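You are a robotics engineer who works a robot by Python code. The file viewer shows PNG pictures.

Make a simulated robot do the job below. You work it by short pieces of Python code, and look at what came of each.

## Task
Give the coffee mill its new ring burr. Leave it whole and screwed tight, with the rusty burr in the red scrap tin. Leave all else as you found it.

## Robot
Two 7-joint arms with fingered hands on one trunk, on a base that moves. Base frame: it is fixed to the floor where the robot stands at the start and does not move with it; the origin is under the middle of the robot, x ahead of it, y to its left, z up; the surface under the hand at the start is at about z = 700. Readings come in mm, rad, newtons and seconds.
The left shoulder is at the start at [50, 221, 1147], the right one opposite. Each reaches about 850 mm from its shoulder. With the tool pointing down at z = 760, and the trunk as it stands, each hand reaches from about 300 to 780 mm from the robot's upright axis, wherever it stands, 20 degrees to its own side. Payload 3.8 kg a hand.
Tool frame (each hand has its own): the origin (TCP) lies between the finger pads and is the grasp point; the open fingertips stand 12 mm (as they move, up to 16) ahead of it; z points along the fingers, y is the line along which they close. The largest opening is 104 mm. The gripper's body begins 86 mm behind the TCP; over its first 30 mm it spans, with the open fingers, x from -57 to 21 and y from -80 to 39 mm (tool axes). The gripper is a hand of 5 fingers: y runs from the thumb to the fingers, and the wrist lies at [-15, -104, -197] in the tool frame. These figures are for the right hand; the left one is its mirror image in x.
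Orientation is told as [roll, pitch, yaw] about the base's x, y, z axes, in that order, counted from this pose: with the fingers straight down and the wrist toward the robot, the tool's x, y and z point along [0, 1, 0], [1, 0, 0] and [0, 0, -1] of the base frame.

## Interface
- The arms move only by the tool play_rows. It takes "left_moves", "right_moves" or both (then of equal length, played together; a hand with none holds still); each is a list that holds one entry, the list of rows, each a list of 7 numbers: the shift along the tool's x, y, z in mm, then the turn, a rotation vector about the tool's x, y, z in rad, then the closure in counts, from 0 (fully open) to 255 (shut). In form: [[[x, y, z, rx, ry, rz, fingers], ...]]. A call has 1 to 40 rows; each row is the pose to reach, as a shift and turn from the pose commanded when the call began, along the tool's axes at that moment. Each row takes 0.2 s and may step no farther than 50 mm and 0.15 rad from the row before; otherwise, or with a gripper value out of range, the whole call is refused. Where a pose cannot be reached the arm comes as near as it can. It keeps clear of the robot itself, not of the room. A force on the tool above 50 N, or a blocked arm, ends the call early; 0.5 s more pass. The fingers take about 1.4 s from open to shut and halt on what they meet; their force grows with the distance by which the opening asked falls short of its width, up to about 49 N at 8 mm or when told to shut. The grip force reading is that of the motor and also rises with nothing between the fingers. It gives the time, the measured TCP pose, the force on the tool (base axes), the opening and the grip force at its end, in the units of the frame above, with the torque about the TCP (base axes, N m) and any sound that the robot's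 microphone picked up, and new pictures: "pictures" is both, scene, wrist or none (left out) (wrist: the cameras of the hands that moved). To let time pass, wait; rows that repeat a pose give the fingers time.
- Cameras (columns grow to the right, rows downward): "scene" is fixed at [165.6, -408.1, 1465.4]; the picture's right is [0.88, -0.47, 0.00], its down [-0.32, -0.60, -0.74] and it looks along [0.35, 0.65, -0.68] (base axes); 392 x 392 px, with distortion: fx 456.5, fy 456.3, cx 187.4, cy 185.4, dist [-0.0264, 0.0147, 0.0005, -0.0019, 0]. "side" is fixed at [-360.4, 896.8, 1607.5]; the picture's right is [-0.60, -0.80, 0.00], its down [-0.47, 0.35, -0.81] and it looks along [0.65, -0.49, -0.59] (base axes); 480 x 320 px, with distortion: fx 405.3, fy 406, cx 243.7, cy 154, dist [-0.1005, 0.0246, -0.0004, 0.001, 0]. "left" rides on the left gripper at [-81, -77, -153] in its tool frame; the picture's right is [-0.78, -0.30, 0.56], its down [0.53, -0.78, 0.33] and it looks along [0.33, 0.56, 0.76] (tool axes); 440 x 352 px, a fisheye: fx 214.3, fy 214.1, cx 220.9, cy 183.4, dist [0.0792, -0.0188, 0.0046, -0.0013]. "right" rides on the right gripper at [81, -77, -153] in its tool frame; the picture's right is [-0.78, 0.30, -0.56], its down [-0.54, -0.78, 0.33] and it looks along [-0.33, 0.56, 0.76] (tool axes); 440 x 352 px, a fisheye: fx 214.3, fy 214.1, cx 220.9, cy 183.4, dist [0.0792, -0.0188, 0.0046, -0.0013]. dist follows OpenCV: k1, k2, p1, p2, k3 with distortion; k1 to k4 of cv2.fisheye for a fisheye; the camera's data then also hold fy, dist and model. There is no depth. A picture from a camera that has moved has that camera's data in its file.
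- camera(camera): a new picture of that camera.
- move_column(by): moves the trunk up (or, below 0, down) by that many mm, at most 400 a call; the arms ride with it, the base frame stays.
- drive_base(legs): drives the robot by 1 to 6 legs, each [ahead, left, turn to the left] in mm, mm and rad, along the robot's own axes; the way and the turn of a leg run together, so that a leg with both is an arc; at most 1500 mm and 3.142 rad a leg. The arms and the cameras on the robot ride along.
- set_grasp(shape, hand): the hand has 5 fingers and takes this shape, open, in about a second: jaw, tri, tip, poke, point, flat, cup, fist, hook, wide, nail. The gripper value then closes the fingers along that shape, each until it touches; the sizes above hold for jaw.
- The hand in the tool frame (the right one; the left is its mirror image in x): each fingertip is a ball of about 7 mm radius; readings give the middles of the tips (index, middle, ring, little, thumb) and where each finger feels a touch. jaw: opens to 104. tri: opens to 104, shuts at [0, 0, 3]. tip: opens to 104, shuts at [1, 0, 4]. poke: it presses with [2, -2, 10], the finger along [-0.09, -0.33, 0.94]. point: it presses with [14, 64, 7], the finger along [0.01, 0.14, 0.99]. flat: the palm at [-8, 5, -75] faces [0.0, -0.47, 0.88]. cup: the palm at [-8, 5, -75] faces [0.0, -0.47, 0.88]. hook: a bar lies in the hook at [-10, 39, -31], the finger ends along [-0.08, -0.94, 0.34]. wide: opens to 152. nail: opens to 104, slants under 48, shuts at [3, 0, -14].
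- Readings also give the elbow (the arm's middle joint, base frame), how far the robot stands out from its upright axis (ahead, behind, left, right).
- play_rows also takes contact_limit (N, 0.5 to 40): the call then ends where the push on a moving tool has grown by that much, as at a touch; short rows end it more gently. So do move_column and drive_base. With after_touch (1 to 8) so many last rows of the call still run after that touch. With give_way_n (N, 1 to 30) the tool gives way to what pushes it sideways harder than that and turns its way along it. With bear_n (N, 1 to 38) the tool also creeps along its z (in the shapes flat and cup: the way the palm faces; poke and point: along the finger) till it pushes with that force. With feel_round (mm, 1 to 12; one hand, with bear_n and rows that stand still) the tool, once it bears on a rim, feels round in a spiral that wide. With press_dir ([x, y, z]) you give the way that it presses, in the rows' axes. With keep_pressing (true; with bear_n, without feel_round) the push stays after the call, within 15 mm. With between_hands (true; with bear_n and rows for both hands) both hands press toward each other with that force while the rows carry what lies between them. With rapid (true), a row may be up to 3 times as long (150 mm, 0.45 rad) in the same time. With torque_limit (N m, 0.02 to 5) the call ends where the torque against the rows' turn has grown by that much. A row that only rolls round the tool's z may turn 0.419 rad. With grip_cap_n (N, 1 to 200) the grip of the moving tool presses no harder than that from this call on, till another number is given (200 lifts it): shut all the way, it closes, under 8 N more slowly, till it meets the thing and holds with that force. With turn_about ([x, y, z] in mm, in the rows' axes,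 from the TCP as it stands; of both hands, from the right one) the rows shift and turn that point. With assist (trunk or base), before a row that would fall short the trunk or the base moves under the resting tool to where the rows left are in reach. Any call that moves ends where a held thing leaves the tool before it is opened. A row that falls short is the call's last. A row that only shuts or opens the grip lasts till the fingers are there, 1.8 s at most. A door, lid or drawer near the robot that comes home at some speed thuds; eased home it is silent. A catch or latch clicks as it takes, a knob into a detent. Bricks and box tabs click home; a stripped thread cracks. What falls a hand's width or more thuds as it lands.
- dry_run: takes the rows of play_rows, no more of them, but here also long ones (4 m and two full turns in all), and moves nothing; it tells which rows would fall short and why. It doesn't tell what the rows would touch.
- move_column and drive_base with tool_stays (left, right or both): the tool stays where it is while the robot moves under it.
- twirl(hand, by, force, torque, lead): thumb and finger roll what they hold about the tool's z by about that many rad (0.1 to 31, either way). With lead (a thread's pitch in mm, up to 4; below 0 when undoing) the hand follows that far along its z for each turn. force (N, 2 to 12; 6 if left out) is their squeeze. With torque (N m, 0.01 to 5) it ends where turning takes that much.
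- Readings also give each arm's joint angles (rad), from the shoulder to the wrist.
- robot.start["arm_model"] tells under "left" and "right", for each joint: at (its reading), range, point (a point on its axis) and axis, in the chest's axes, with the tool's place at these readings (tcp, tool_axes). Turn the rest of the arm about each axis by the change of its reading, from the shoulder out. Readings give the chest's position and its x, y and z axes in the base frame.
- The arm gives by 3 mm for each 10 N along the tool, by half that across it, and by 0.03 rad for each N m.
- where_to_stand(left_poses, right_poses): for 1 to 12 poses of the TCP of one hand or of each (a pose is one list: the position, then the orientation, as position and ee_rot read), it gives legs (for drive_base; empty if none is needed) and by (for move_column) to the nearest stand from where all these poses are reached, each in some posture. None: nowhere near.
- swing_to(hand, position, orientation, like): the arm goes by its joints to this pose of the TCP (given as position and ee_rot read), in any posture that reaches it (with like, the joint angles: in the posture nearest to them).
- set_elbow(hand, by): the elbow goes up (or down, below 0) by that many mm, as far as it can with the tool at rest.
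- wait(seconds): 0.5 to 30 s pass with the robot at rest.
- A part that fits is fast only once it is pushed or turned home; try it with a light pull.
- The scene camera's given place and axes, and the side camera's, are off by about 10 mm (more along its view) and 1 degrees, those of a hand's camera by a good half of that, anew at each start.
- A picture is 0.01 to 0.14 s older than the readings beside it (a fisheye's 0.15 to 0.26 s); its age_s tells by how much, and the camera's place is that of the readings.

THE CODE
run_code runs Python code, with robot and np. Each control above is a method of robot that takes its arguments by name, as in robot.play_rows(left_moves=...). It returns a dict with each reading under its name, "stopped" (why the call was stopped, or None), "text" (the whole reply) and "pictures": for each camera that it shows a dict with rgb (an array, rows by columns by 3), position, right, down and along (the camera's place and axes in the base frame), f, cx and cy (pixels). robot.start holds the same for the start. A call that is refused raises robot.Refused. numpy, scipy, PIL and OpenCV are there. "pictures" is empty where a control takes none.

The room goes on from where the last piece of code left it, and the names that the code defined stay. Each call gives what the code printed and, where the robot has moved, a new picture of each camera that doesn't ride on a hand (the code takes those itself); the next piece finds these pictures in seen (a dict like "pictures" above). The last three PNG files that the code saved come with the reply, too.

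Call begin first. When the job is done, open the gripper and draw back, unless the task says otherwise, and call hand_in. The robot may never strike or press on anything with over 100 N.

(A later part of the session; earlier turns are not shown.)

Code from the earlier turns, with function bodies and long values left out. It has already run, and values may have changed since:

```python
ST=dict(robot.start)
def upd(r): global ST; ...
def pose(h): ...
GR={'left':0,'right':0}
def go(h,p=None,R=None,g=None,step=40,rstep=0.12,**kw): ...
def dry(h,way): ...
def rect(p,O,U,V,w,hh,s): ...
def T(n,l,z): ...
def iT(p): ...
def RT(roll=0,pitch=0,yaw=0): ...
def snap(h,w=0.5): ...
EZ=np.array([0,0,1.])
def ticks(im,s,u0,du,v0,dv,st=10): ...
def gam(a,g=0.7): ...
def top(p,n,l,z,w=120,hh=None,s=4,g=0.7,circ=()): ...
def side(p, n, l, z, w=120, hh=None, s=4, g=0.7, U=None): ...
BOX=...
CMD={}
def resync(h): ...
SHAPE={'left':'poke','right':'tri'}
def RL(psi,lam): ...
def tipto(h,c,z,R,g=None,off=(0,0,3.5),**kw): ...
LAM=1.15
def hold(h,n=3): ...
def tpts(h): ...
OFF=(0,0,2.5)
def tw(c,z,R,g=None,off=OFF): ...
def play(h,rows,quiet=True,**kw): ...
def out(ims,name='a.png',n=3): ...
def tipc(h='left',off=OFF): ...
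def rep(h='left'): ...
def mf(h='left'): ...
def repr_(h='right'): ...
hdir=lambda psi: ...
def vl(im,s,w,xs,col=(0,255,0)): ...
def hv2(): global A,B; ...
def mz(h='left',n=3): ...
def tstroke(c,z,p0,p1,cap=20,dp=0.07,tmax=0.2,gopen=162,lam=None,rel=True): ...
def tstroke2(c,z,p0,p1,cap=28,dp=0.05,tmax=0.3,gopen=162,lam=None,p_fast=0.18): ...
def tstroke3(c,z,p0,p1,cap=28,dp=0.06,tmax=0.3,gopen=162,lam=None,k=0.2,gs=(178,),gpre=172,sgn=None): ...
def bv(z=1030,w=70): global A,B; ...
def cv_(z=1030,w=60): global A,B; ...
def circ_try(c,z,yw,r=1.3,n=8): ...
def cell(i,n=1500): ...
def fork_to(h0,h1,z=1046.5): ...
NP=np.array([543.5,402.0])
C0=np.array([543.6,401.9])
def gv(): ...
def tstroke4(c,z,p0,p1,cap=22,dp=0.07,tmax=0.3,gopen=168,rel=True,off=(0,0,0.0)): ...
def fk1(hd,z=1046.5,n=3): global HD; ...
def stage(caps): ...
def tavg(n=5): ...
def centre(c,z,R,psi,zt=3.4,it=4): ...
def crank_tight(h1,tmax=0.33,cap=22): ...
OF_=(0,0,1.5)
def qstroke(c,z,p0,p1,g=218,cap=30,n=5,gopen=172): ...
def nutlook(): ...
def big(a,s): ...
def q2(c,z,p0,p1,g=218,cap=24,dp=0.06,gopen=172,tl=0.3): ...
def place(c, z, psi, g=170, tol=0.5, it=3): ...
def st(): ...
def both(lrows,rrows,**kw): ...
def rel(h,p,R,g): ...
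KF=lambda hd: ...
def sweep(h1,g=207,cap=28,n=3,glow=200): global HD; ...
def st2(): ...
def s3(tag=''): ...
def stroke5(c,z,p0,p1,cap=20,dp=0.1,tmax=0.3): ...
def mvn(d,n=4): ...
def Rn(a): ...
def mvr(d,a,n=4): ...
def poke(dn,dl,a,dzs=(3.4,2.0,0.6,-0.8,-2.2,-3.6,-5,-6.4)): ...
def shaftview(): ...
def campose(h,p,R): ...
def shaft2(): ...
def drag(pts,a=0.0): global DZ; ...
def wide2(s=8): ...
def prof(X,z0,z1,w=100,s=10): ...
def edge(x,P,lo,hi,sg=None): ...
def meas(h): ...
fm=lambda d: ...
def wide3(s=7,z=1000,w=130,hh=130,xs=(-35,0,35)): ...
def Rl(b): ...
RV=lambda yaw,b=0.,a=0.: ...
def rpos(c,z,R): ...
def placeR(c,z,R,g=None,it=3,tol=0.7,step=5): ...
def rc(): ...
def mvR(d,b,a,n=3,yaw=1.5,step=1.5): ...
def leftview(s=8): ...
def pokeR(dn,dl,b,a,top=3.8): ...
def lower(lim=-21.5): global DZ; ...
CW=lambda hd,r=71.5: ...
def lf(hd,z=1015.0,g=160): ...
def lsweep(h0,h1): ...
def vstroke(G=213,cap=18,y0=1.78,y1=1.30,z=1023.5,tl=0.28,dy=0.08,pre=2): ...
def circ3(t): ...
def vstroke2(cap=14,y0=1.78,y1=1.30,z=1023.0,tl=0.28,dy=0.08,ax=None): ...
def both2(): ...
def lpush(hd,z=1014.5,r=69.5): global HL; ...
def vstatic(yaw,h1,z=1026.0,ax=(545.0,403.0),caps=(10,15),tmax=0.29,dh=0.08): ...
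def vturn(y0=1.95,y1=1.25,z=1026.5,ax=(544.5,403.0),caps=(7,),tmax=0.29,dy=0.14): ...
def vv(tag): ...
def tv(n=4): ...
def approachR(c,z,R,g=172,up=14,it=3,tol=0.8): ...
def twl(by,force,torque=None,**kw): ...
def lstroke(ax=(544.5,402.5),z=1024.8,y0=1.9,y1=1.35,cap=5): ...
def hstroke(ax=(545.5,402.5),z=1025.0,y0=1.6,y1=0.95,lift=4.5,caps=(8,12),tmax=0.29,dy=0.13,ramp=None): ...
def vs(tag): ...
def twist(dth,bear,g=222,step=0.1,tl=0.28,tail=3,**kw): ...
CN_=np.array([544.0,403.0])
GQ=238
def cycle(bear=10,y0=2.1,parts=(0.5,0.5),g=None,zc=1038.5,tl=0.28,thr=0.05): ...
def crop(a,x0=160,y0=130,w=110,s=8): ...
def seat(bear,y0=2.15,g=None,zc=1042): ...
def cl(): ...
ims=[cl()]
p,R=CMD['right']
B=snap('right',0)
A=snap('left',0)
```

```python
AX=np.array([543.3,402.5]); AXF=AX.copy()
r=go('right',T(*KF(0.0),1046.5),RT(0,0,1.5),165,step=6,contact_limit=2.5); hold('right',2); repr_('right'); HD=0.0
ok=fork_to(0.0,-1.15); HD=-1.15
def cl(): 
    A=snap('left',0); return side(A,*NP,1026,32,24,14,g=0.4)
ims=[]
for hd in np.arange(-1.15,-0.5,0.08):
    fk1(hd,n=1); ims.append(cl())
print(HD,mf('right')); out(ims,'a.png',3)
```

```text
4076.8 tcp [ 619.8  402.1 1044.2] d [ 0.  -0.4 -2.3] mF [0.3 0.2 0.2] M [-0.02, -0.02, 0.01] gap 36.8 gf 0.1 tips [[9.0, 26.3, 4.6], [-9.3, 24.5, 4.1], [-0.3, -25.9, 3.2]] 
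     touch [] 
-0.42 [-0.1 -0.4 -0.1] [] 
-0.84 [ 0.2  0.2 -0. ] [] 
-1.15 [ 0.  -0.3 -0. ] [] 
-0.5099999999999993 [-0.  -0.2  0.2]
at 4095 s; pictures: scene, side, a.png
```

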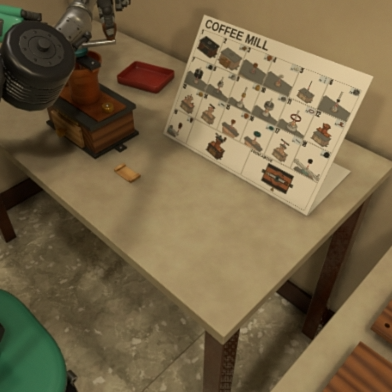

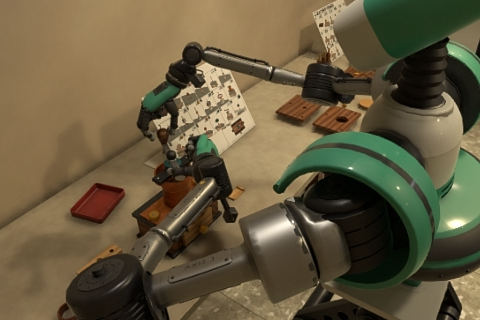

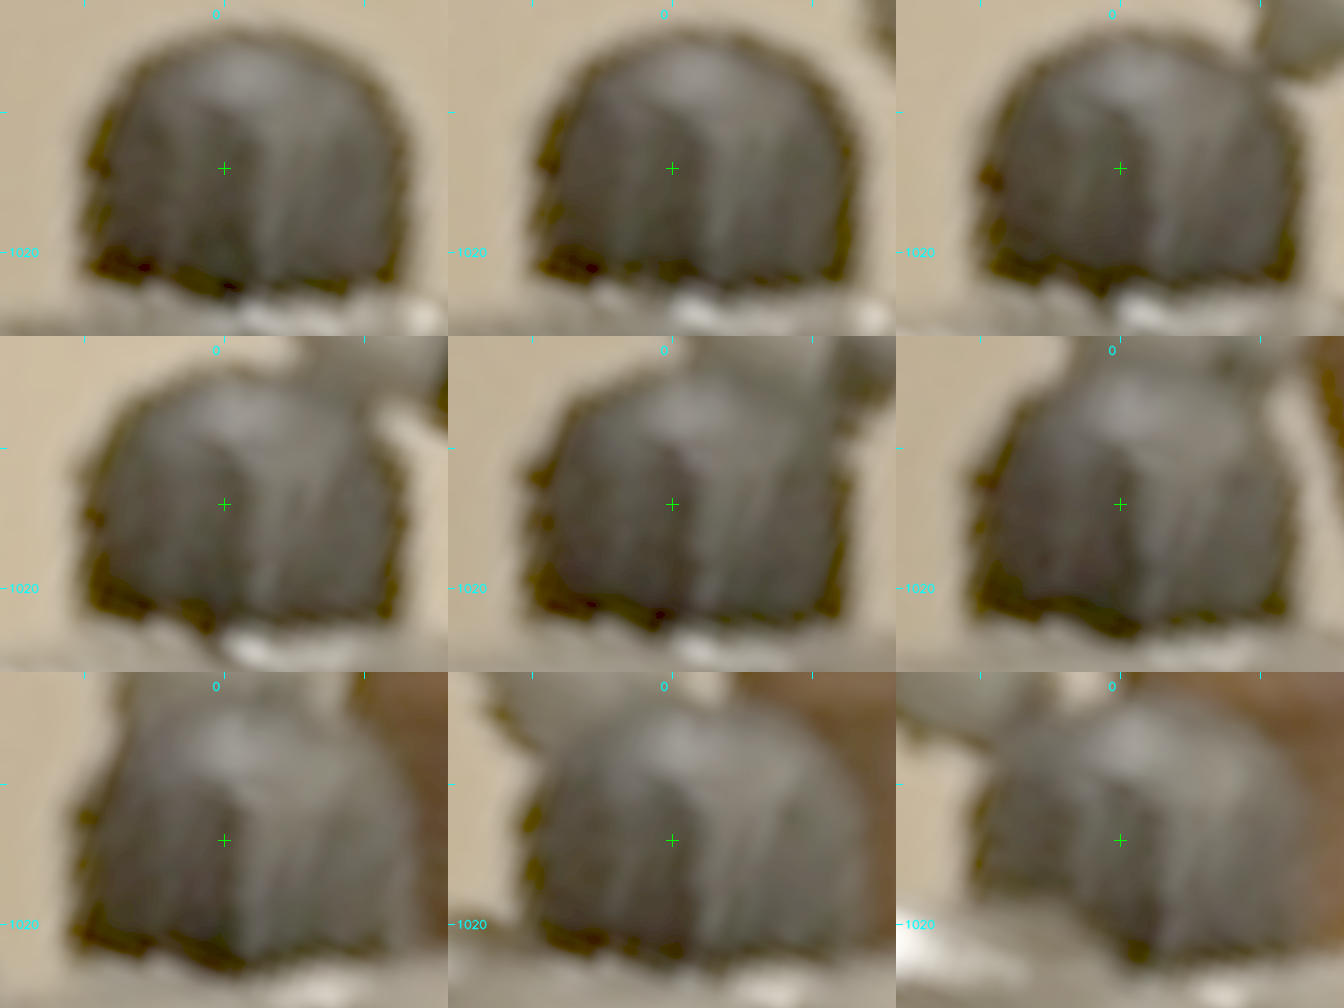

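```python
PS=-1.5; RP=RL(PS,LAM)
go('left',*tw((540,402),1046,RP,168),step=8); hold('left',2); resync('left')
r=go('left',*tw((543,402),1026,RP,168),step=5,contact_limit=2.5); hold('left',2); rep()
def feelL(n=6):
    v=[]
    for i in range(n):
        hold('left',1); t=tpts('left'); f=ST['left_fingertips']
        if t[0] is not None and t[4] is not None: v.append([t[0],t[4],f[0],f[4]])
    if not v: print('no touch'); return None
    a=np.mean(v,0); print('touch',a[:2].round(1).tolist(),'balls',a[2:].round(1).tolist(),'zavg %.2f ballz %.2f'%(a[:2,2].mean(),a[2:,2].mean()),'tip',tipc().round(1),mf('left'),'gf',ST['left_grip_force']); return a
cm=place((543.2,402),1025.5,PS,g=175); 
play('left',[[0,0,0,0,0,0,255]],grip_cap_n=4); hold('left',1); a=feelL()
play('left',[[0,0,0,0,0,0,178]]); hold('left',1)
```

```text
4098.9 tip [ 541.7  401.8 1024.3] d [-1.3 -0.3 -1.7] F [ 0.4 -0.   0.5] M [ 0. -0. -0.] gap 36.0 gf 0.1 I [0.2, 25.8, 3.6] T [-0.4, -24.8, 3.5] touch [] 
touch [[-1.3, 12.0, 3.9], [-0.0, -11.9, 3.3]] balls [[-0.6, 15.2, 4.5], [0.2, -16.2, 3.4]] zavg 3.60 ballz 3.95 tip [ 542.7  402.7 1026. ] [-0.1 -0.8  0.1] gf 4.5
at 4108 s; pictures: scene, side
```

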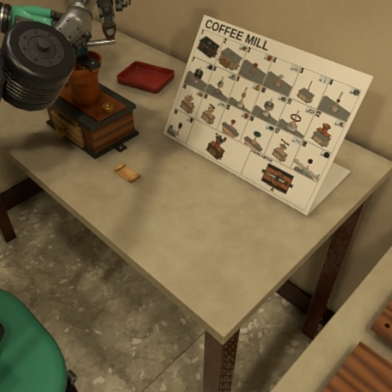

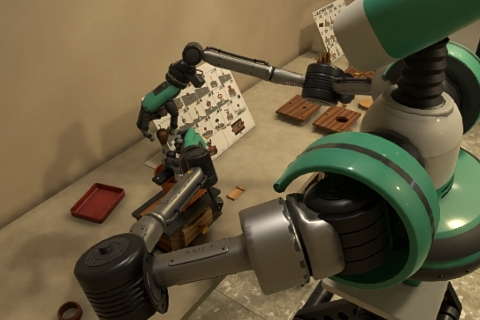

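```python
def hs(tag):
    t=tpts('left'); f=ST['left_fingertips']; RF=iT(ST['right_ft_force']); ft=-(RF[0]*-np.sin(HD)+RF[1]*np.cos(HD))*0.0765; F=iT(ST['left_ft_force'])
    print(tag,'Mz',ST['left_moment'][2],'fork',round(ft,2),'gf',ST['left_grip_force'],'balls',round(f[0][1]-f[4][1],1),'I',t[0],'T',t[4],'F',F.round(1),'tip',tipc().round(1),(ST.get('stopped') or '')[:60])
    ok=t[0] is not None and t[4] is not None and t[0][1]-t[4][1]>20.5 and abs((t[0][2]+t[4][2])/2-3.3)<2.6 and np.linalg.norm(F)<8
    return ok,ST['left_moment'][2],ft
def rampL(caps):
    for i,c in enumerate(caps):
        play('left',[[0,0,0,0,0,0,255]]*2,grip_cap_n=c); ok,m,f=hs('%gN'%c)
        if not ok: return False
    return True
def fpush(h1,lim):
    global HD
    n=max(1,int(round(abs(h1-HD)/0.05))); hs_=np.linspace(HD,h1,n+1)[1:]
    r=play('right',[rel('right',T(*KF(hd),1046.5),RT(0,0,hd+1.5),165) for hd in hs_],contact_limit=lim)
    p=iT(pose('right')[0]); HD=float(np.arctan2(p[1]-AXF[1],p[0]-AXF[0])) if r.get('stopped') else h1
    return hs('hd%.2f'%HD)
play('left',[[0,0,0,0,0,0,255]],grip_cap_n=4); hold('left',1); hs('4N')
if rampL((7,10,13)):
    for h1 in (-0.35,-0.2,-0.05,0.1):
        ok,m,f=fpush(h1,1.5)
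        if not ok or ST.get('stopped'): break
play('left',[[0,0,0,0,0,0,255]],grip_cap_n=4); play('left',[[0,0,0,0,0,0,178]]); hold('left',1)
out([cl()],'a.png')
```

```text
4N Mz -0.02 fork 0.02 gf 4.5 balls 32.1 I [0.2, 11.9, 2.9] T [-0.6, -12.3, 1.8] F [ 0.5 -0.8 -0.7] tip [ 543.   402.7 1025.8] 
7N Mz 0.0 fork -0.07 gf 7.4 balls 30.5 I [0.0, 11.1, 3.5] T [0.0, -13.2, 2.9] F [ 0.4 -1.2  0. ] tip [ 542.9  402.5 1025.9] 
10N Mz 0.02 fork 0.0 gf 10.7 balls 30.5 I [-0.2, 11.0, 4.5] T [0.8, -13.5, 2.4] F [-0.3 -1.   0.8] tip [ 542.9  402.6 1025.9] 
13N Mz 0.0 fork 0.03 gf 12.8 balls 29.6 I [-1.1, 12.3, 4.3] T [-0.2, -13.1, 2.7] F [ 1.3 -1.2  0.6] tip [ 542.7  402.7 1025.9] 
hd-0.35 Mz 0.1 fork 0.01 gf 13.1 balls 18.6 I [1.9, 7.7, 8.0] T [-0.9, -13.6, 9.0] F [-10.1  -1.9   2.1] tip [ 537.4  397.9 1028.7]
at 4117 s; pictures: scene, side, a.png
```

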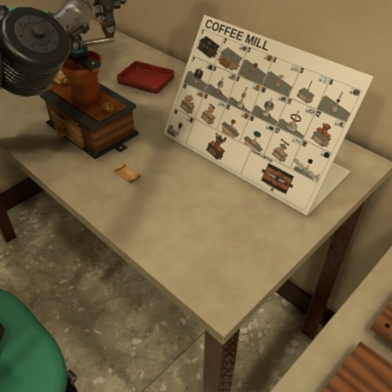

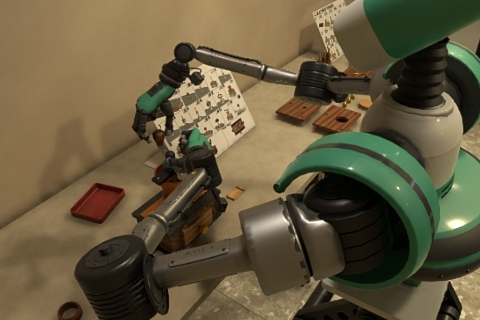

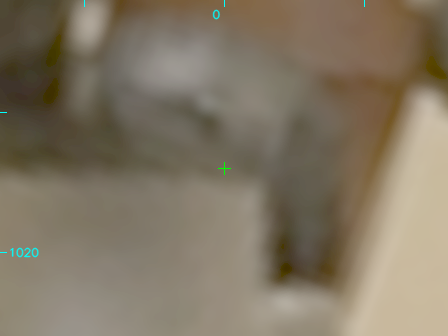

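```python
p,R=CMD['left']; go('left',p+EZ*18,R,168,step=6); hold('left',2); resync('left')
A=snap('left',0); im0=vl(side(A,*NP,1015,64,70,10,g=0.5),10,64,(0,))
fork_to(HD,-0.3); HD=-0.3; fk1(-0.34,n=1)
C1=np.array([545.0,402.5]); go('left',*tw(C1,1040,RL(-1.0,LAM),172),step=6,rstep=0.08); hold('left',1)
go('left',*tw(C1,1025,RL(-1.0,LAM),172),step=5,contact_limit=2.5)
for ps in np.arange(-1.0,-1.85,-0.1):
    go('left',*tw(C1,1025,RL(ps,LAM),178),step=3,rstep=0.05); hold('left',1)
    play('left',[[0,0,0,0,0,0,255]],grip_cap_n=4); v=[]
    for k in range(3):
        hold('left',1); f=ST['left_fingertips']; t=tpts('left')
        if t[0] is not None and t[4] is not None: v.append([f[0][1]-f[4][1],ST['left_finger_gap'],t[0][1]-t[4][1],t[0][2],t[4][2],ST['left_grip_force']])
    print(round(ps,2),np.round(np.mean(v,0),1) if v else None,len(v),tipc().round(1),mf('left'))
    play('left',[[0,0,0,0,0,0,178]])
    if v: C1=C1+hdir(ps)*np.clip((np.mean(v,0)[3:5].mean()-3.4)*1.5,-1.5,1.5)
out([im0],'a.png')
```

```text
-0.3 [-0.4 -0.1  0.1] [] 
-1.0 [34.4 19.9 23.7  5.3  4.4  4. ] 3 [ 543.9  402.  1024.6] [-0.7  0.1 -0.4]
-1.1 [35.3 16.7 24.3  3.9  2.   3.7] 3 [ 544.9  404.3 1024.9] [-0.3 -0.6  0.5]
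-1.2 [35.9 21.  24.8  4.3  2.8  3.9] 3 [ 543.7  403.9 1024.7] [-0.1  0.5  0.2]
-1.3 [35.1 17.9 24.5  4.3  3.1  3.6] 3 [ 543.5  403.5 1025.1] [-0.4  0.3 -0. ]
-1.4 [35.1 17.4 23.7  4.3  2.9  3.6] 3 [ 544.3  403.7 1025.9] [-0.3 -0.8  0.5]
-1.5 [36.5 20.2 24.3  2.8  2.2  4.1] 3 [ 546.7  404.2 1024.9] [ 0.3  0.2 -0.1]
-1.6 [36.  20.2 24.9  3.9  2.   4.1] 3 [ 543.4  403.9 1026.4] [0.  0.1 0.7]
-1.7 [35.1 17.1 24.   4.8  3.2  4.1] 3 [ 543.6  403.  1025. ] [ 0.3 -0.8  0. ]
-1.8 [36.1 23.2 25.   3.   2.7  4.1] 3 [ 544.5  404.5 1024.5] [0.7 0.6 0.1]
at 4168 s; pictures: scene, side, a.png
```

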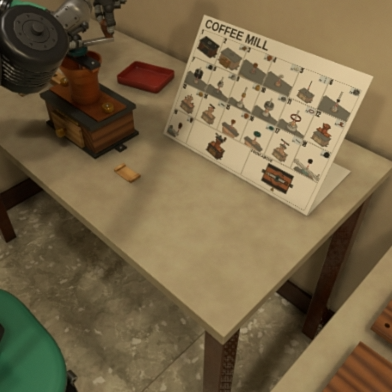

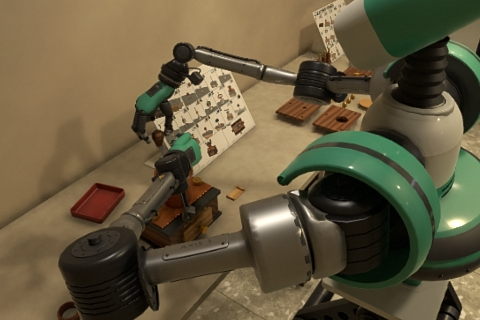

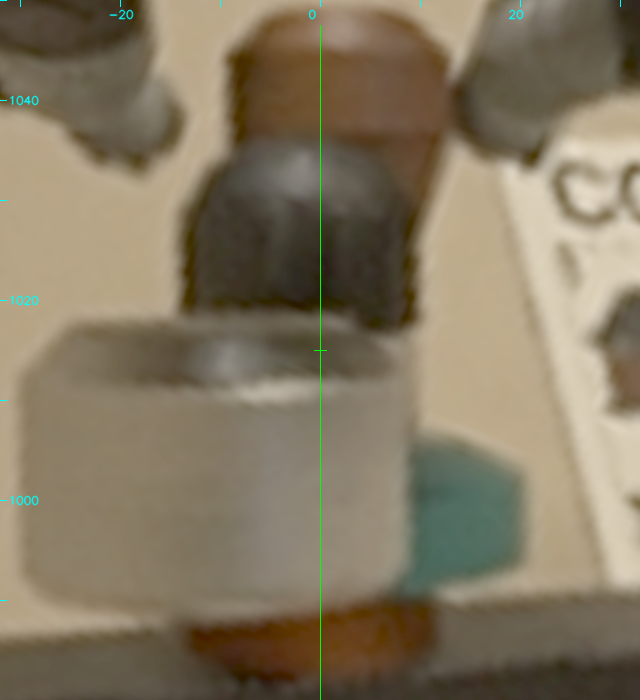

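```python
print(OFF,LAM,OF_,HD,C1,C0)
from PIL import Image
ims=[robot.camera(camera=c)['pictures'][c]['rgb'] for c in ['left','right','scene','side']]
W=Image.new('RGB',(1760,1400))
W.paste(Image.fromarray(ims[0]).resize((880,704),Image.LANCZOS),(0,0))
W.paste(Image.fromarray(ims[1]).resize((880,704),Image.LANCZOS),(880,0))
W.paste(Image.fromarray(ims[2]).resize((690,690),Image.LANCZOS),(0,706))
W.paste(Image.fromarray(ims[3]).resize((960,640),Image.LANCZOS),(700,706))
W.save('all.png')
```

```text
(0, 0, 2.5) 1.15 (0, 0, 1.5) -0.34 [544.6 403.2] [543.6 401.9]
at 4168 s; pictures: all.png
```

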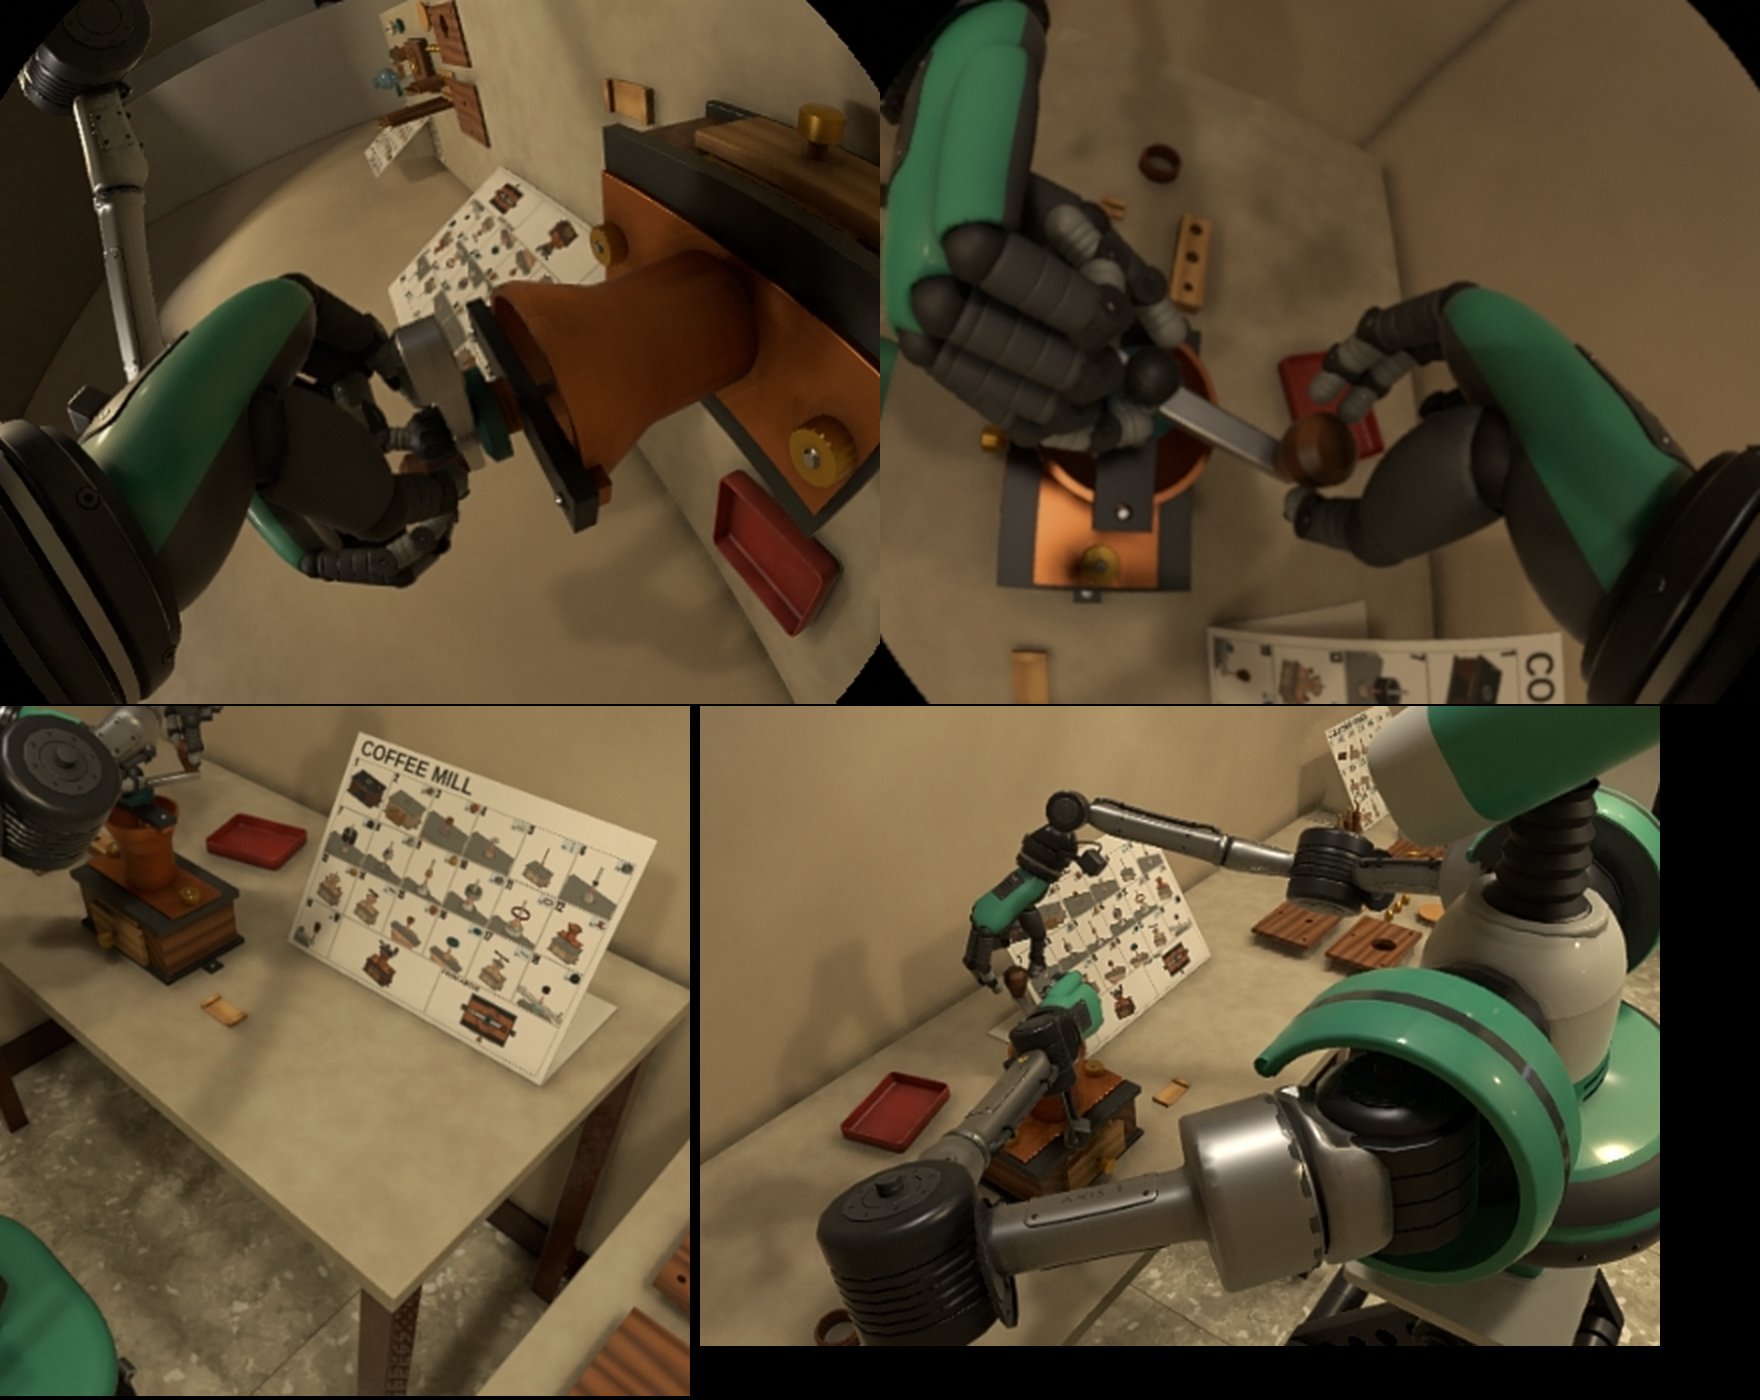

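```python
def spacing():
    f=ST['left_fingertips']; return f[0][1]-f[4][1]
def pinch4(c,z,psi,g=176):
    cm=place(c,z,psi,g=g)
    play('left',[[0,0,0,0,0,0,255]],grip_cap_n=4); hold('left',2)
    a=feelL(3); print('spacing',round(spacing(),1))
    return cm,a
def openL(g=176):
    play('left',[[0,0,0,0,0,0,255]],grip_cap_n=4); play('left',[[0,0,0,0,0,0,g]]); hold('left',2)
cm,a=pinch4((544.5,404),1026.0,-1.8)
hs('4N')
openL()
```

```text
touch [[0.1, 12.8, 3.8], [-0.4, -11.3, 3.1]] balls [[-0.4, 17.4, 4.8], [0.1, -16.5, 2.2]] zavg 3.47 ballz 3.50 tip [ 544.9  405.5 1023.7] [0.2 0.3 0.3] gf 3.7
spacing 33.9
4N Mz -0.01 fork 0.04 gf 3.7 balls 33.9 I [0.3, 12.7, 3.6] T [0.3, -11.1, 3.0] F [1.  0.3 0.2] tip [ 544.9  405.5 1023.7]
at 4176 s; pictures: scene, side
```

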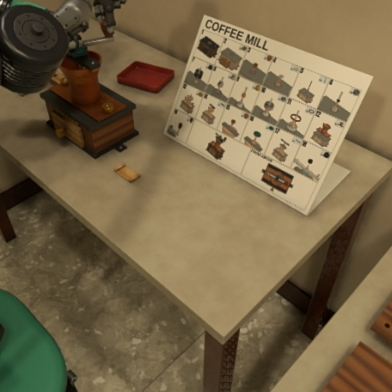

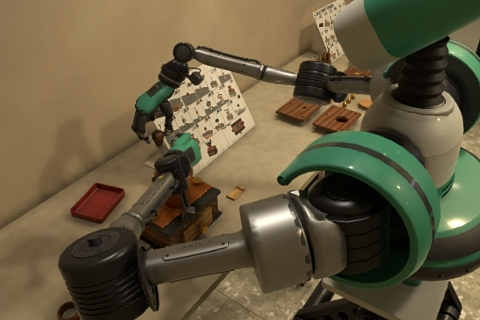

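```python
def turnL(cm,p0,p1,dp=0.1,tl=0.3):
    ps=p0; best=0
    while ps>p1+1e-6:
        ps=max(p1,ps-dp); R=RL(ps,LAM)
        go('left',T(*cm)-R@np.array(OFF),R,255,rstep=0.11); ok,m,f=hs('psi%.2f'%ps); best=max(best,abs(m))
        if not ok or abs(m)>tl: break
    return best
cm,a=pinch4((544.5,404),1026.3,-1.3)
if a is not None and spacing()>=34.3 and abs(a[:2,2].mean()-3.4)<0.7:
    if rampL((6,9,13)):
        turnL(cm,-1.3,-1.9)
openL(); print(cm)
```

```text
touch [[-0.3, 11.4, 4.1], [0.0, -11.9, 2.6]] balls [[0.2, 17.2, 3.7], [0.2, -18.5, 3.7]] zavg 3.35 ballz 3.70 tip [ 545.3  402.  1025.6] [-0.4  0.1  0.2] gf 4.1
spacing 35.7
6N Mz 0.01 fork 0.06 gf 6.1 balls 35.7 I [0.2, 12.9, 2.9] T [-0.5, -12.7, 3.4] F [-0.3  0.4  1. ] tip [ 545.3  402.  1025.5] 
9N Mz -0.01 fork -0.02 gf 9.1 balls 34.7 I [-0.1, 11.6, 4.2] T [0.7, -12.7, 3.1] F [0.1 0.7 0. ] tip [ 545.3  402.  1025.7] 
13N Mz 0.03 fork -0.05 gf 12.6 balls 32.5 I [-0.5, 12.4, 3.8] T [0.3, -12.1, 2.9] F [-0.3  0.5  1.3] tip [ 545.4  402.  1025.7] 
psi-1.40 Mz 0.0 fork 0.02 gf 12.7 balls 27.5 I [-0.9, 12.6, 2.9] T [-1.2, -11.5, 2.4] F [ 0.4 -0.8  0.7] tip [ 544.5  405.7 1026.6] 
psi-1.50 Mz 0.16 fork 0.05 gf 12.7 balls 28.7 I [-0.2, 12.0, 4.1] T None F [-5.   1.2  0.7] tip [ 541.9  405.9 1026.5] 
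[ 545.   405.2 1026.8]
at 4191 s; pictures: scene, side
```

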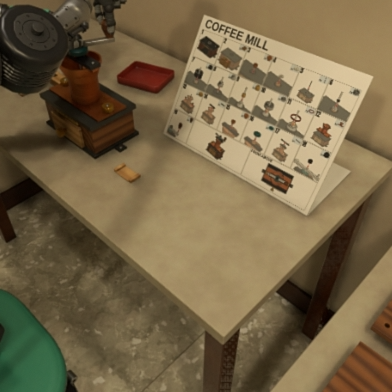

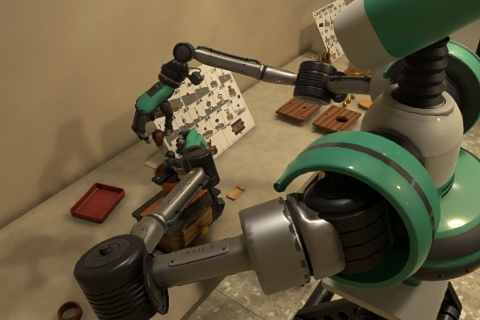

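```python
def shotR(z=1025,w=70,s=9):
    X=snap('right',0.0); return top(X,544.5,404,z,w,w,s,g=0.45,circ=(12,))
ims=[shotR()]
cm,a=pinch4((544.5,404),1026.3,-1.6)
ims.append(shotR()); print(ST['text'][:1500] if 'text' in ST else ST.keys())
def full(tag):
    f=ST['left_fingertips']; t=tpts('left'); print(tag,'op',ST['left_opening'] if 'left_opening' in ST else None,'gf',ST['left_grip_force'],'bI',f[0],'bT',f[4],'tI',t[0],'tT',t[4],'F',iT(ST['left_ft_force']).round(1),'tip',tipc().round(1))
for c in (7,10):
    play('left',[[0,0,0,0,0,0,255]]*2,grip_cap_n=c); full(c)
for k in range(5):
    hold('left',2); full('h')
ims.append(shotR()); full('end')
openL(); out(ims)
```

```text
touch [[0.0, 12.1, 4.9], [1.0, -13.2, 3.7]] balls [[-0.5, 16.3, 4.1], [0.1, -18.7, 3.2]] zavg 4.33 ballz 3.65 tip [ 544.2  403.6 1026.1] [-0.6 -0.6  0.1] gf 3.7
spacing 35.0
time_s: 4197.4
left_position: [393.0, 549.7, 1027.1]
left_ee_rot: [1.152, 0.006, -1.284]
left_ft_force: [0.0, -1.1, 0.2]
left_mean force: [-0.43, -0.78, 0.06]
left_moment: [-0.02, 0.01, 0.01]
left_finger_gap: 20.5
left_grip_force: 3.7
left_shape: tip
left_fingertips: [[-0.5, 16.3, 4.1], [7.6, -4.1, -54.3], [25.2, -5.1, -62.1], [35.7, -6.0, -68.1], [0.1, -18.7, 3.2]]
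left_touch: [[0.3, 12.1, 4.8], -, -, -, [0.7, -13.5, 3.6]]
left_joint angles: [1.281, 0.798, -1.644, 1.983, 0.016, -0.517, 0.038]
left_elbow: [-19.0, 834.9, 1192.0]
right_position: [472.4, 548.1, 1046.3]
right_ee_rot: [0.003, -0.001, 1.472]
right_ft_force: [0.5, -0.1, 1.2]
right_mean force: [-0.11, 0.06, 0.05]
right_moment: [-0.01, -0.05, 0.0]
right_finger_gap: 37.4
right_grip_force: 0.1
right_shape: tri
right_fingertips: [[9.0, 26.3, 4.6], [-8.7, 25.0, 3.8], [-24.7, -7.1, -55.8], [-35.9, -7.9, -62.3], [-0.7, -27.1, 2.6]]
right_joint angles: [1.244, 0.227, -0.883, 0.974, 1.299, -1.29, -0.632]
right_elbow: [244.3, 215.8, 1178.3]
left joints allow a turn about the tool's z of: [3.84, -2.618]
trunk travel left (down, up): [-338.0, 118.0]
robot x, y, heading: [-119.2, 372.7, 0.31]
stands out: [681.0, 351.0, 473.0, 362.0]
chest position: [-136.5, 370.6, 1266.8]
chest axes: [[0.9517, 0.3047, -0.0384], [-0.3049, 0.9524, 0.0001], [0.0366, 0.0116, 0.9993]]
7 op None gf 6.9 bI [-0.8, 16.9, 4.5] bT [0.0, -17.7, 2.3] tI [-0.1, 12.2, 5.1] tT [0.2, -13.4, 3.7] F [-1.6 -1.3  0.8] tip [ 544.4  403.4 1026.2]
10 op None gf 9.7 bI [-1.0, 16.0, 3.9] bT [-0.8, -18.5, 3.5] tI [-1.3, 12.3, 5.6] tT [-0.1, -12.4, 4.3] F [-0.5 -0.9  0.8] tip [ 544.1  403.6 1026.3]
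h op None gf 10.2 bI [-1.0, 16.0, 3.9] bT [-0.8, -18.5, 3.5] tI [-0.9, 12.4, 5.7] tT [0.4, -12.4, 3.7] F [-0.7 -0.6  0.9] tip [ 544.1  403.5 1026.2]
h op None gf 9.8 bI [-1.0, 16.0, 3.9] bT [-0.8, -18.5, 3.5] tI [-1.9, 11.7, 4.8] tT [0.6, -13.3, 4.0] F [-1.2 -0.6  1.7] tip [ 544.1  403.5 1026.2]
h op None gf 9.9 bI [-1.0, 16.0, 3.9] bT [-0.8, -18.5, 3.5] tI [-1.4, 11.6, 5.1] tT [0.2, -12.1, 4.2] F [-0.1 -1.2  0.7] tip [ 544.1  403.5 1026.3]
h op None gf 10.1 bI [-1.0, 16.0, 3.9] bT [-0.8, -18.5, 3.5] tI [-1.2, 11.9, 4.0] tT [0.1, -13.1, 3.8] F [-0.2 -0.8  1.2] tip [ 544.1  403.5 1026.3]
h op None gf 9.6 bI [-1.0, 16.0, 3.9] bT [-0.8, -18.5, 3.5] tI [-0.9, 11.6, 5.4] tT [0.0, -13.1, 4.2] F [-1.6 -1.2  1. ] tip [ 544.1  403.5 1026.2]
end op None gf 9.6 bI [-1.0, 16.0, 3.9] bT [-0.8, -18.5, 3.5] tI [-0.9, 11.6, 5.4] tT [0.0, -13.1, 4.2] F [-1.6 -1.2  1. ] tip [ 544.1  403.5 1026.2]
at 4204 s; pictures: scene, side, a.png
```

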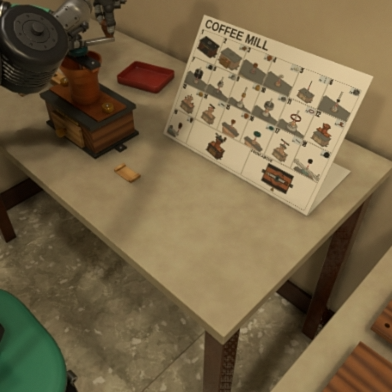

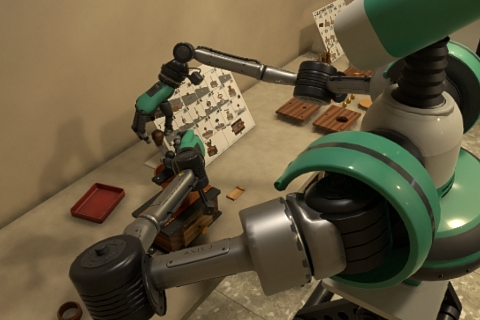

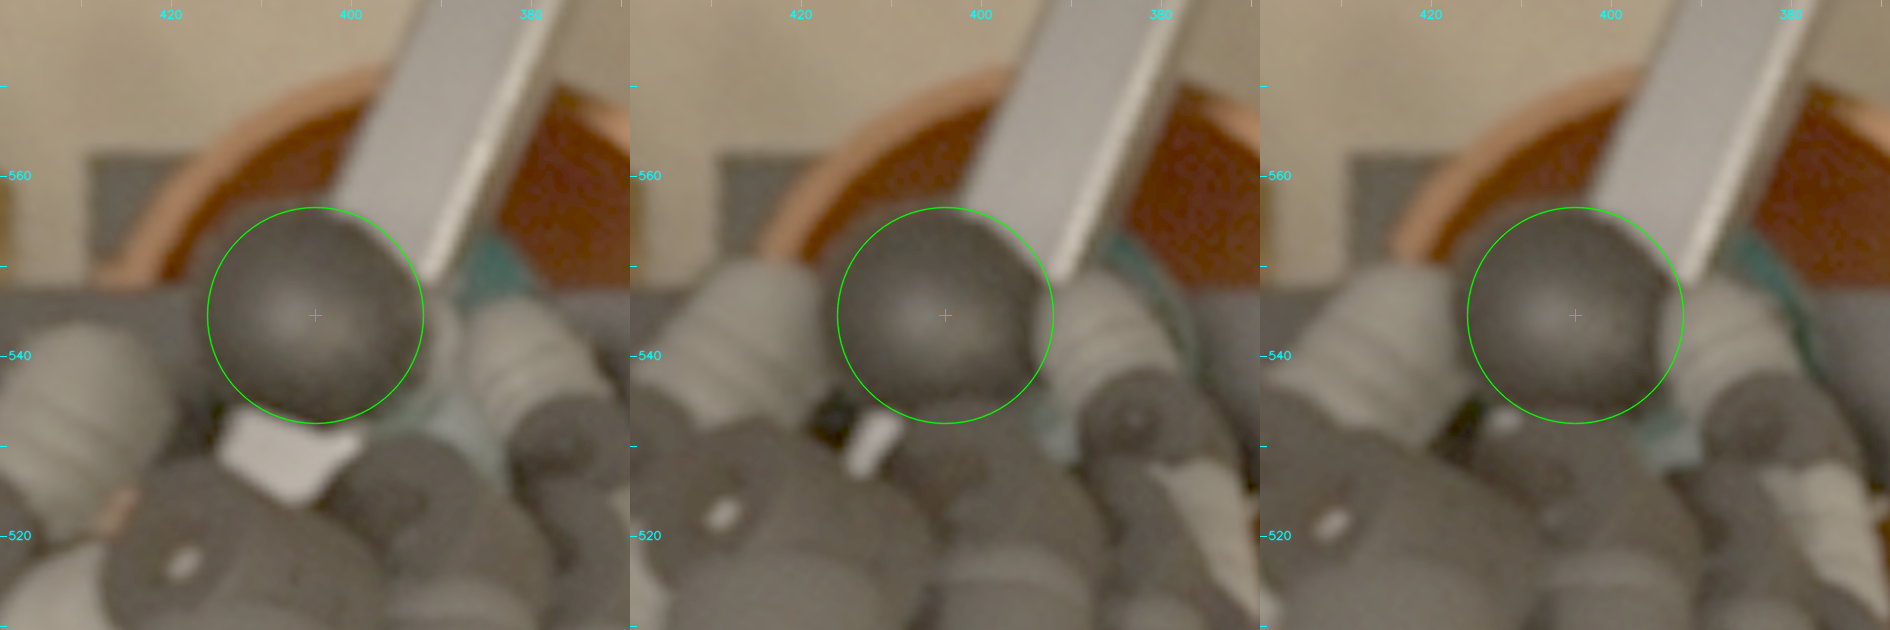

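```python
import linecache
def full(tag):
    f=ST['left_fingertips']; t=tpts('left'); RF=iT(ST['right_ft_force']); ft=-(RF[0]*-np.sin(HD)+RF[1]*np.cos(HD))*0.0765
    print(tag,'gap',ST['left_finger_gap'],'gf',ST['left_grip_force'],'bI',f[0],'bT',f[4],'tI',t[0],'tT',t[4],'F',iT(ST['left_ft_force']).round(1).tolist(),'Mz',ST['left_moment'][2],'fk %.2f'%ft,'tip',tipc().round(1).tolist(),(ST.get('stopped') or '')[:50])
    return t[0] is not None and t[4] is not None and np.linalg.norm(ST['left_ft_force'])<7
def rotL(cm,ps,g=255,rstep=0.03,**kw):
    R=RL(ps,LAM); return go('left',T(*cm)-R@np.array(OFF),R,g,rstep=rstep,**kw)
cm=np.array([546.0,404.0,1026.8])
rotL(cm,-1.2,176,0.08); rotL(cm,-1.3,176); hold('left',2); print(tipc())
play('left',[[0,0,0,0,0,0,255]],grip_cap_n=4); hold('left',2); full(4)
for c in (6,9): play('left',[[0,0,0,0,0,0,255]]*2,grip_cap_n=c); ok=full(c)
ims=[shotR()]
for ps in np.arange(-1.36,-1.91,-0.06):
    if not ok: break
    rotL(cm,ps); ok=full('%.2f'%ps)
    if len(ims)==1 and spacing()<31: ims.append(shotR())
ims.append(shotR()); openL(); out(ims)
```

```text
[ 544.5  405.7 1027.2]
4 gap 21.0 gf 4.5 bI [-0.6, 17.9, 4.9] bT [-0.1, -17.0, 3.5] tI [0.0, 12.4, 4.7] tT [-0.2, -11.0, 3.1] F [0.1, -0.7, 0.3] Mz 0.02 fk -0.04 tip [544.3, 405.8, 1027.2] 
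6 gap 21.0 gf 6.1 bI [-0.6, 17.9, 4.9] bT [-0.1, -17.0, 3.5] tI [0.5, 13.4, 4.6] tT [0.0, -10.7, 3.1] F [0.3, 0.7, -0.8] Mz 0.0 fk -0.01 tip [544.4, 405.8, 1027.1] 
9 gap 20.2 gf 8.9 bI [-0.6, 17.9, 4.9] bT [0.1, -16.6, 3.4] tI [0.0, 11.9, 4.0] tT [-1.1, -11.2, 2.8] F [-1.1, 0.7, -0.4] Mz -0.02 fk 0.04 tip [544.5, 405.9, 1027.2] 
-1.36 gap 20.2 gf 8.7 bI [-0.6, 17.9, 4.9] bT [0.1, -16.6, 3.4] tI [0.1, 14.2, 4.3] tT [-0.2, -10.8, 2.6] F [-0.2, 0.3, -0.1] Mz 0.01 fk -0.05 tip [544.6, 406.0, 1027.2] 
-1.42 gap 20.2 gf 8.8 bI [-0.6, 17.9, 4.9] bT [0.1, -16.6, 3.4] tI [-0.1, 14.3, 5.0] tT [-0.2, -10.3, 2.8] F [-0.6, 0.9, 0.4] Mz 0.02 fk -0.01 tip [545.6, 404.8, 1027.8] 
-1.48 gap 20.5 gf 9.1 bI [-0.4, 14.3, 2.9] bT [-0.5, -12.6, 2.3] tI [-0.1, 12.4, 4.0] tT [0.1, -9.7, 1.5] F [-4.0, -0.7, 0.8] Mz 0.04 fk 0.01 tip [542.4, 402.8, 1026.6] 
-1.54 gap 18.4 gf 8.8 bI [-1.7, 13.3, 3.1] bT [0.2, -11.8, 1.9] tI [0.3, 11.4, 2.8] tT [0.0, -9.9, 2.2] F [-3.3, 0.8, 1.9] Mz 0.04 fk 0.02 tip [542.2, 402.9, 1026.3] 
-1.60 gap 18.3 gf 8.7 bI [-1.7, 13.3, 3.1] bT [-0.8, -10.7, 0.8] tI [2.1, 12.3, 6.9] tT [2.2, -11.4, 6.4] F [-7.5, 0.9, 0.7] Mz 0.04 fk 0.04 tip [540.8, 403.2, 1026.2]
at 4219 s; pictures: scene, side, a.png
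```

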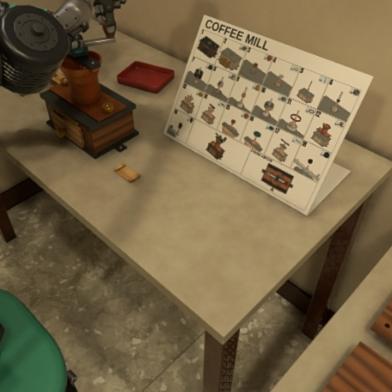

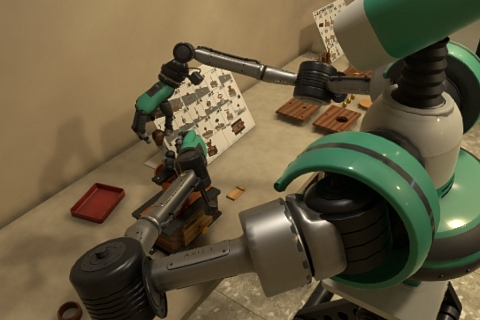

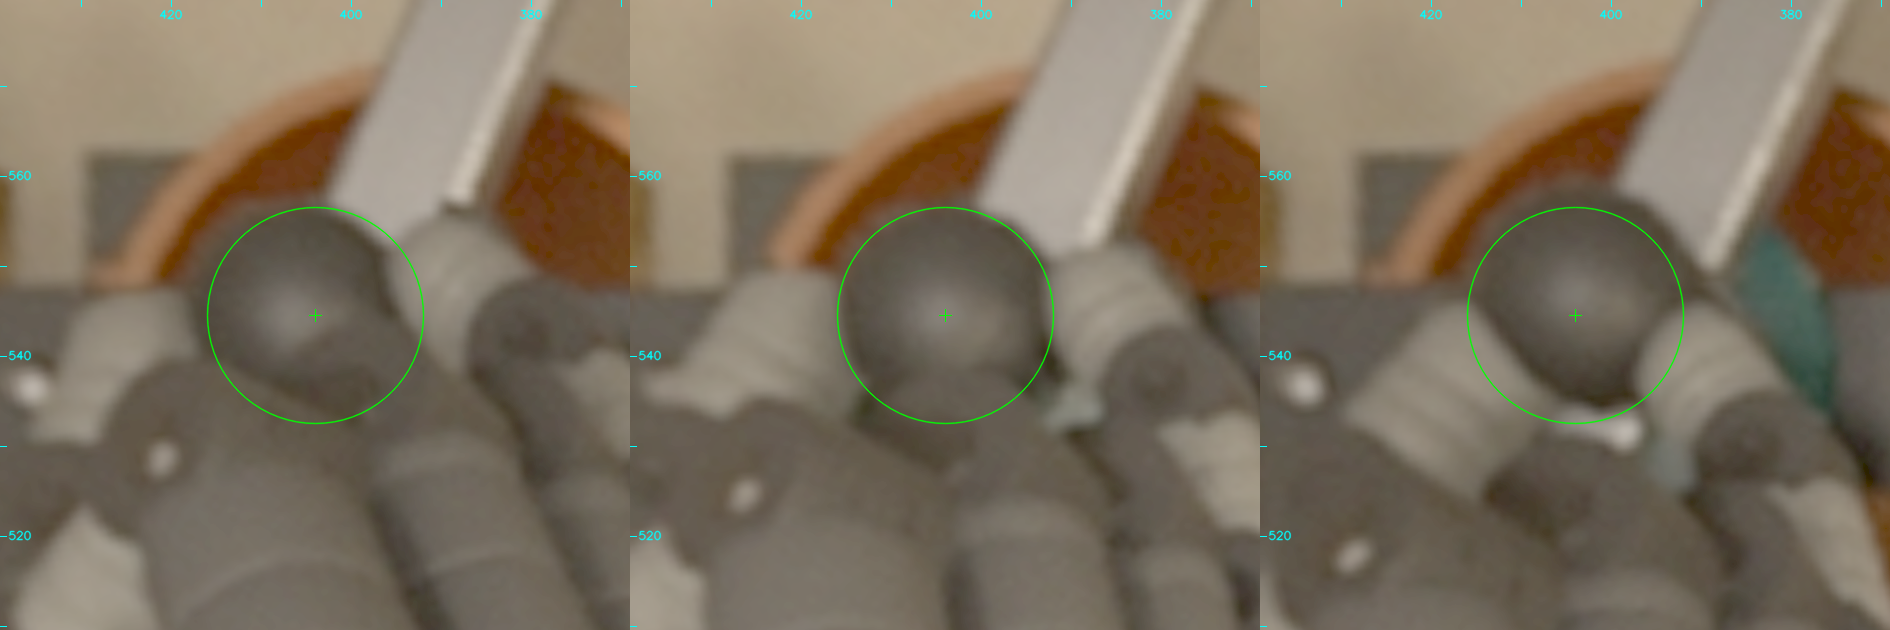

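```python
play('left',[[0,0,0,0,0,0,160]]); 
tipto('left',(544.5,404),1050,RL(-1.6,LAM),160,off=OFF,step=8,contact_limit=4)
tipto('left',(440,420),1085,RL(-1.6,LAM),160,off=OFF,step=20)
hold('left',2); print(tipc(),mf('left'))
print(BOX)
out([shotR(1025,120,6)])
```

```text
[ 439.8  419.4 1083.9] [-0.2 -0.1 -0.4]
{'base': ([475, 295, 770], [613, 510, 878]), 'hop': ([493, 340, 870], [594, 464, 990]), 'crank': ([458, 380, 985], [637, 428, 1062]), 'table': ([350, -170, 700], [950, 1000, 778]), 'rack': ([600, 575, 770], [636, 690, 800]), 'tin': ([740, 420, 770], [870, 570, 800]), 'sheet': ([665, -170, 770], [800, 255, 850]), 'crankp': ([482, 108, 780], [508, 288, 845]), 'studs': ([538, 312, 870], [550, 492, 895]), 'sheet2': ([690, -170, 770], [800, 255, 920]), 'sheet3': ([714, -170, 770], [800, 255, 1045])}
at 4228 s; pictures: scene, side, a.png
```

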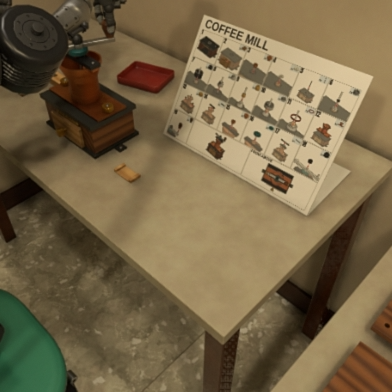

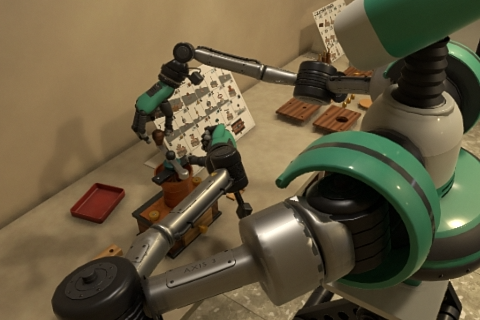

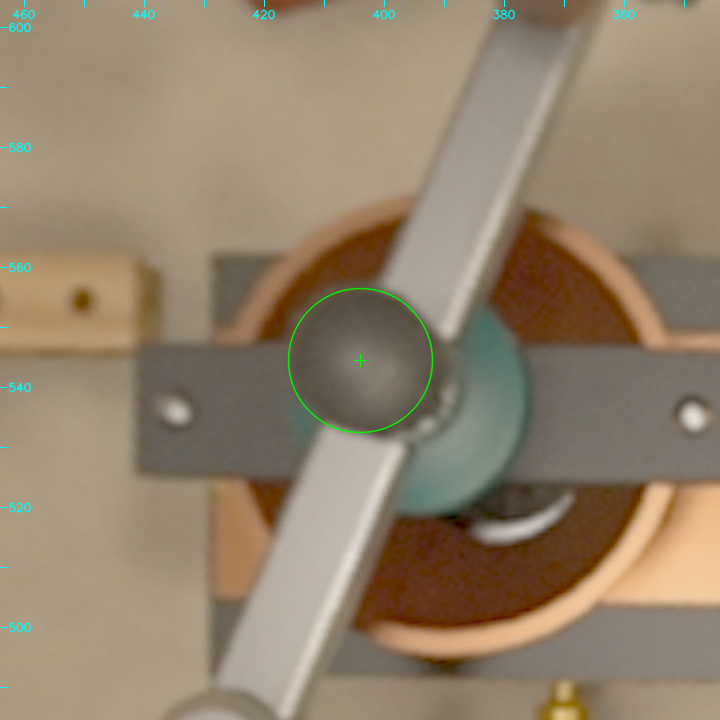

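```python
R_=RL(-1.6,1.57)
dry('left',[(T(440,420,1110),R_,0)])
go('left',T(440,420,1110),R_,0,step=15,rstep=0.08)
upd(robot.set_grasp(shape='hook',hand='left')); resync('left'); GR['left']=0; SHAPE['left']='hook'
HP=[]
for g in (0,60,110,150,190,225,255):
    play('left',[[0,0,0,0,0,0,g]],grip_cap_n=10); hold('left',2)
    print(g,ST['left_finger_gap'],ST['left_grip_force'],ST['left_fingertips'],tpts('left'))
    HP.append((g,snap('left',0),snap('right',0),pose('left')))
play('left',[[0,0,0,0,0,0,0]])
def handview(X,P,x0,s=4):
    p,R=P; O=p+R@np.array([x0,-60,30.]); im=gam(rect(X,O,R[:,1],-R[:,2],150,150,s),0.5); return ticks(im,s,-60,1,30,-1)
out([handview(HP[i][1],HP[i][3],-6) for i in (0,2,3,4,5,6)],'a.png')
out([handview(HP[i][2],HP[i][3],10) for i in (0,2,3,4,5,6)],'b.png')
```

```text
every row is in reach
left fingertips at the last pose, as now bent (base frame): [[302.0, 510.0, 1110.0], [244.0, 524.0, 1119.0], [235.0, 524.0, 1135.0], [229.0, 523.0, 1146.0], [286.0, 560.0, 1110.0]]
0 39.8 0.0 [[-9.1, 33.9, -16.9], [10.2, 36.3, -11.1], [27.8, 30.6, -15.9], [47.5, 21.9, -29.9], [-48.9, 49.6, -42.4]] [None, None, None, None, None]
60 30.7 0.1 [[-8.5, 20.6, -23.4], [10.0, 22.9, -17.4], [26.7, 18.5, -23.1], [45.8, 10.1, -35.1], [-49.0, 49.2, -41.7]] [None, None, None, None, None]
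110 23.0 0.1 [[-6.6, 13.8, -30.7], [10.0, 15.1, -24.3], [27.0, 10.5, -31.3], [45.0, 4.4, -43.5], [-48.7, 48.9, -41.6]] [None, None, None, None, None]
150 16.5 0.0 [[-7.3, 9.4, -36.9], [9.9, 10.0, -32.0], [27.3, 6.8, -38.1], [44.6, 3.5, -49.9], [-48.5, 49.0, -40.6]] [None, None, None, None, None]
190 10.3 0.0 [[-6.6, 5.9, -42.8], [9.6, 5.9, -38.9], [26.9, 2.8, -44.7], [43.9, 0.8, -54.2], [-49.1, 49.0, -42.2]] [None, None, None, None, None]
225 6.9 0.0 [[-6.9, 5.3, -50.1], [10.4, 6.4, -46.8], [26.4, 3.5, -51.4], [43.7, 0.3, -54.0], [-38.7, 51.8, -44.6]] [None, None, None, None, None]
255 3.2 9.9 [[-7.5, 3.4, -53.5], [10.2, 4.1, -50.1], [27.1, 0.7, -54.0], [43.5, -0.8, -59.3], [-40.2, 52.2, -43.3]] [None, None, None, None, None]
at 4246 s; pictures: scene, side, a.png, b.png
```

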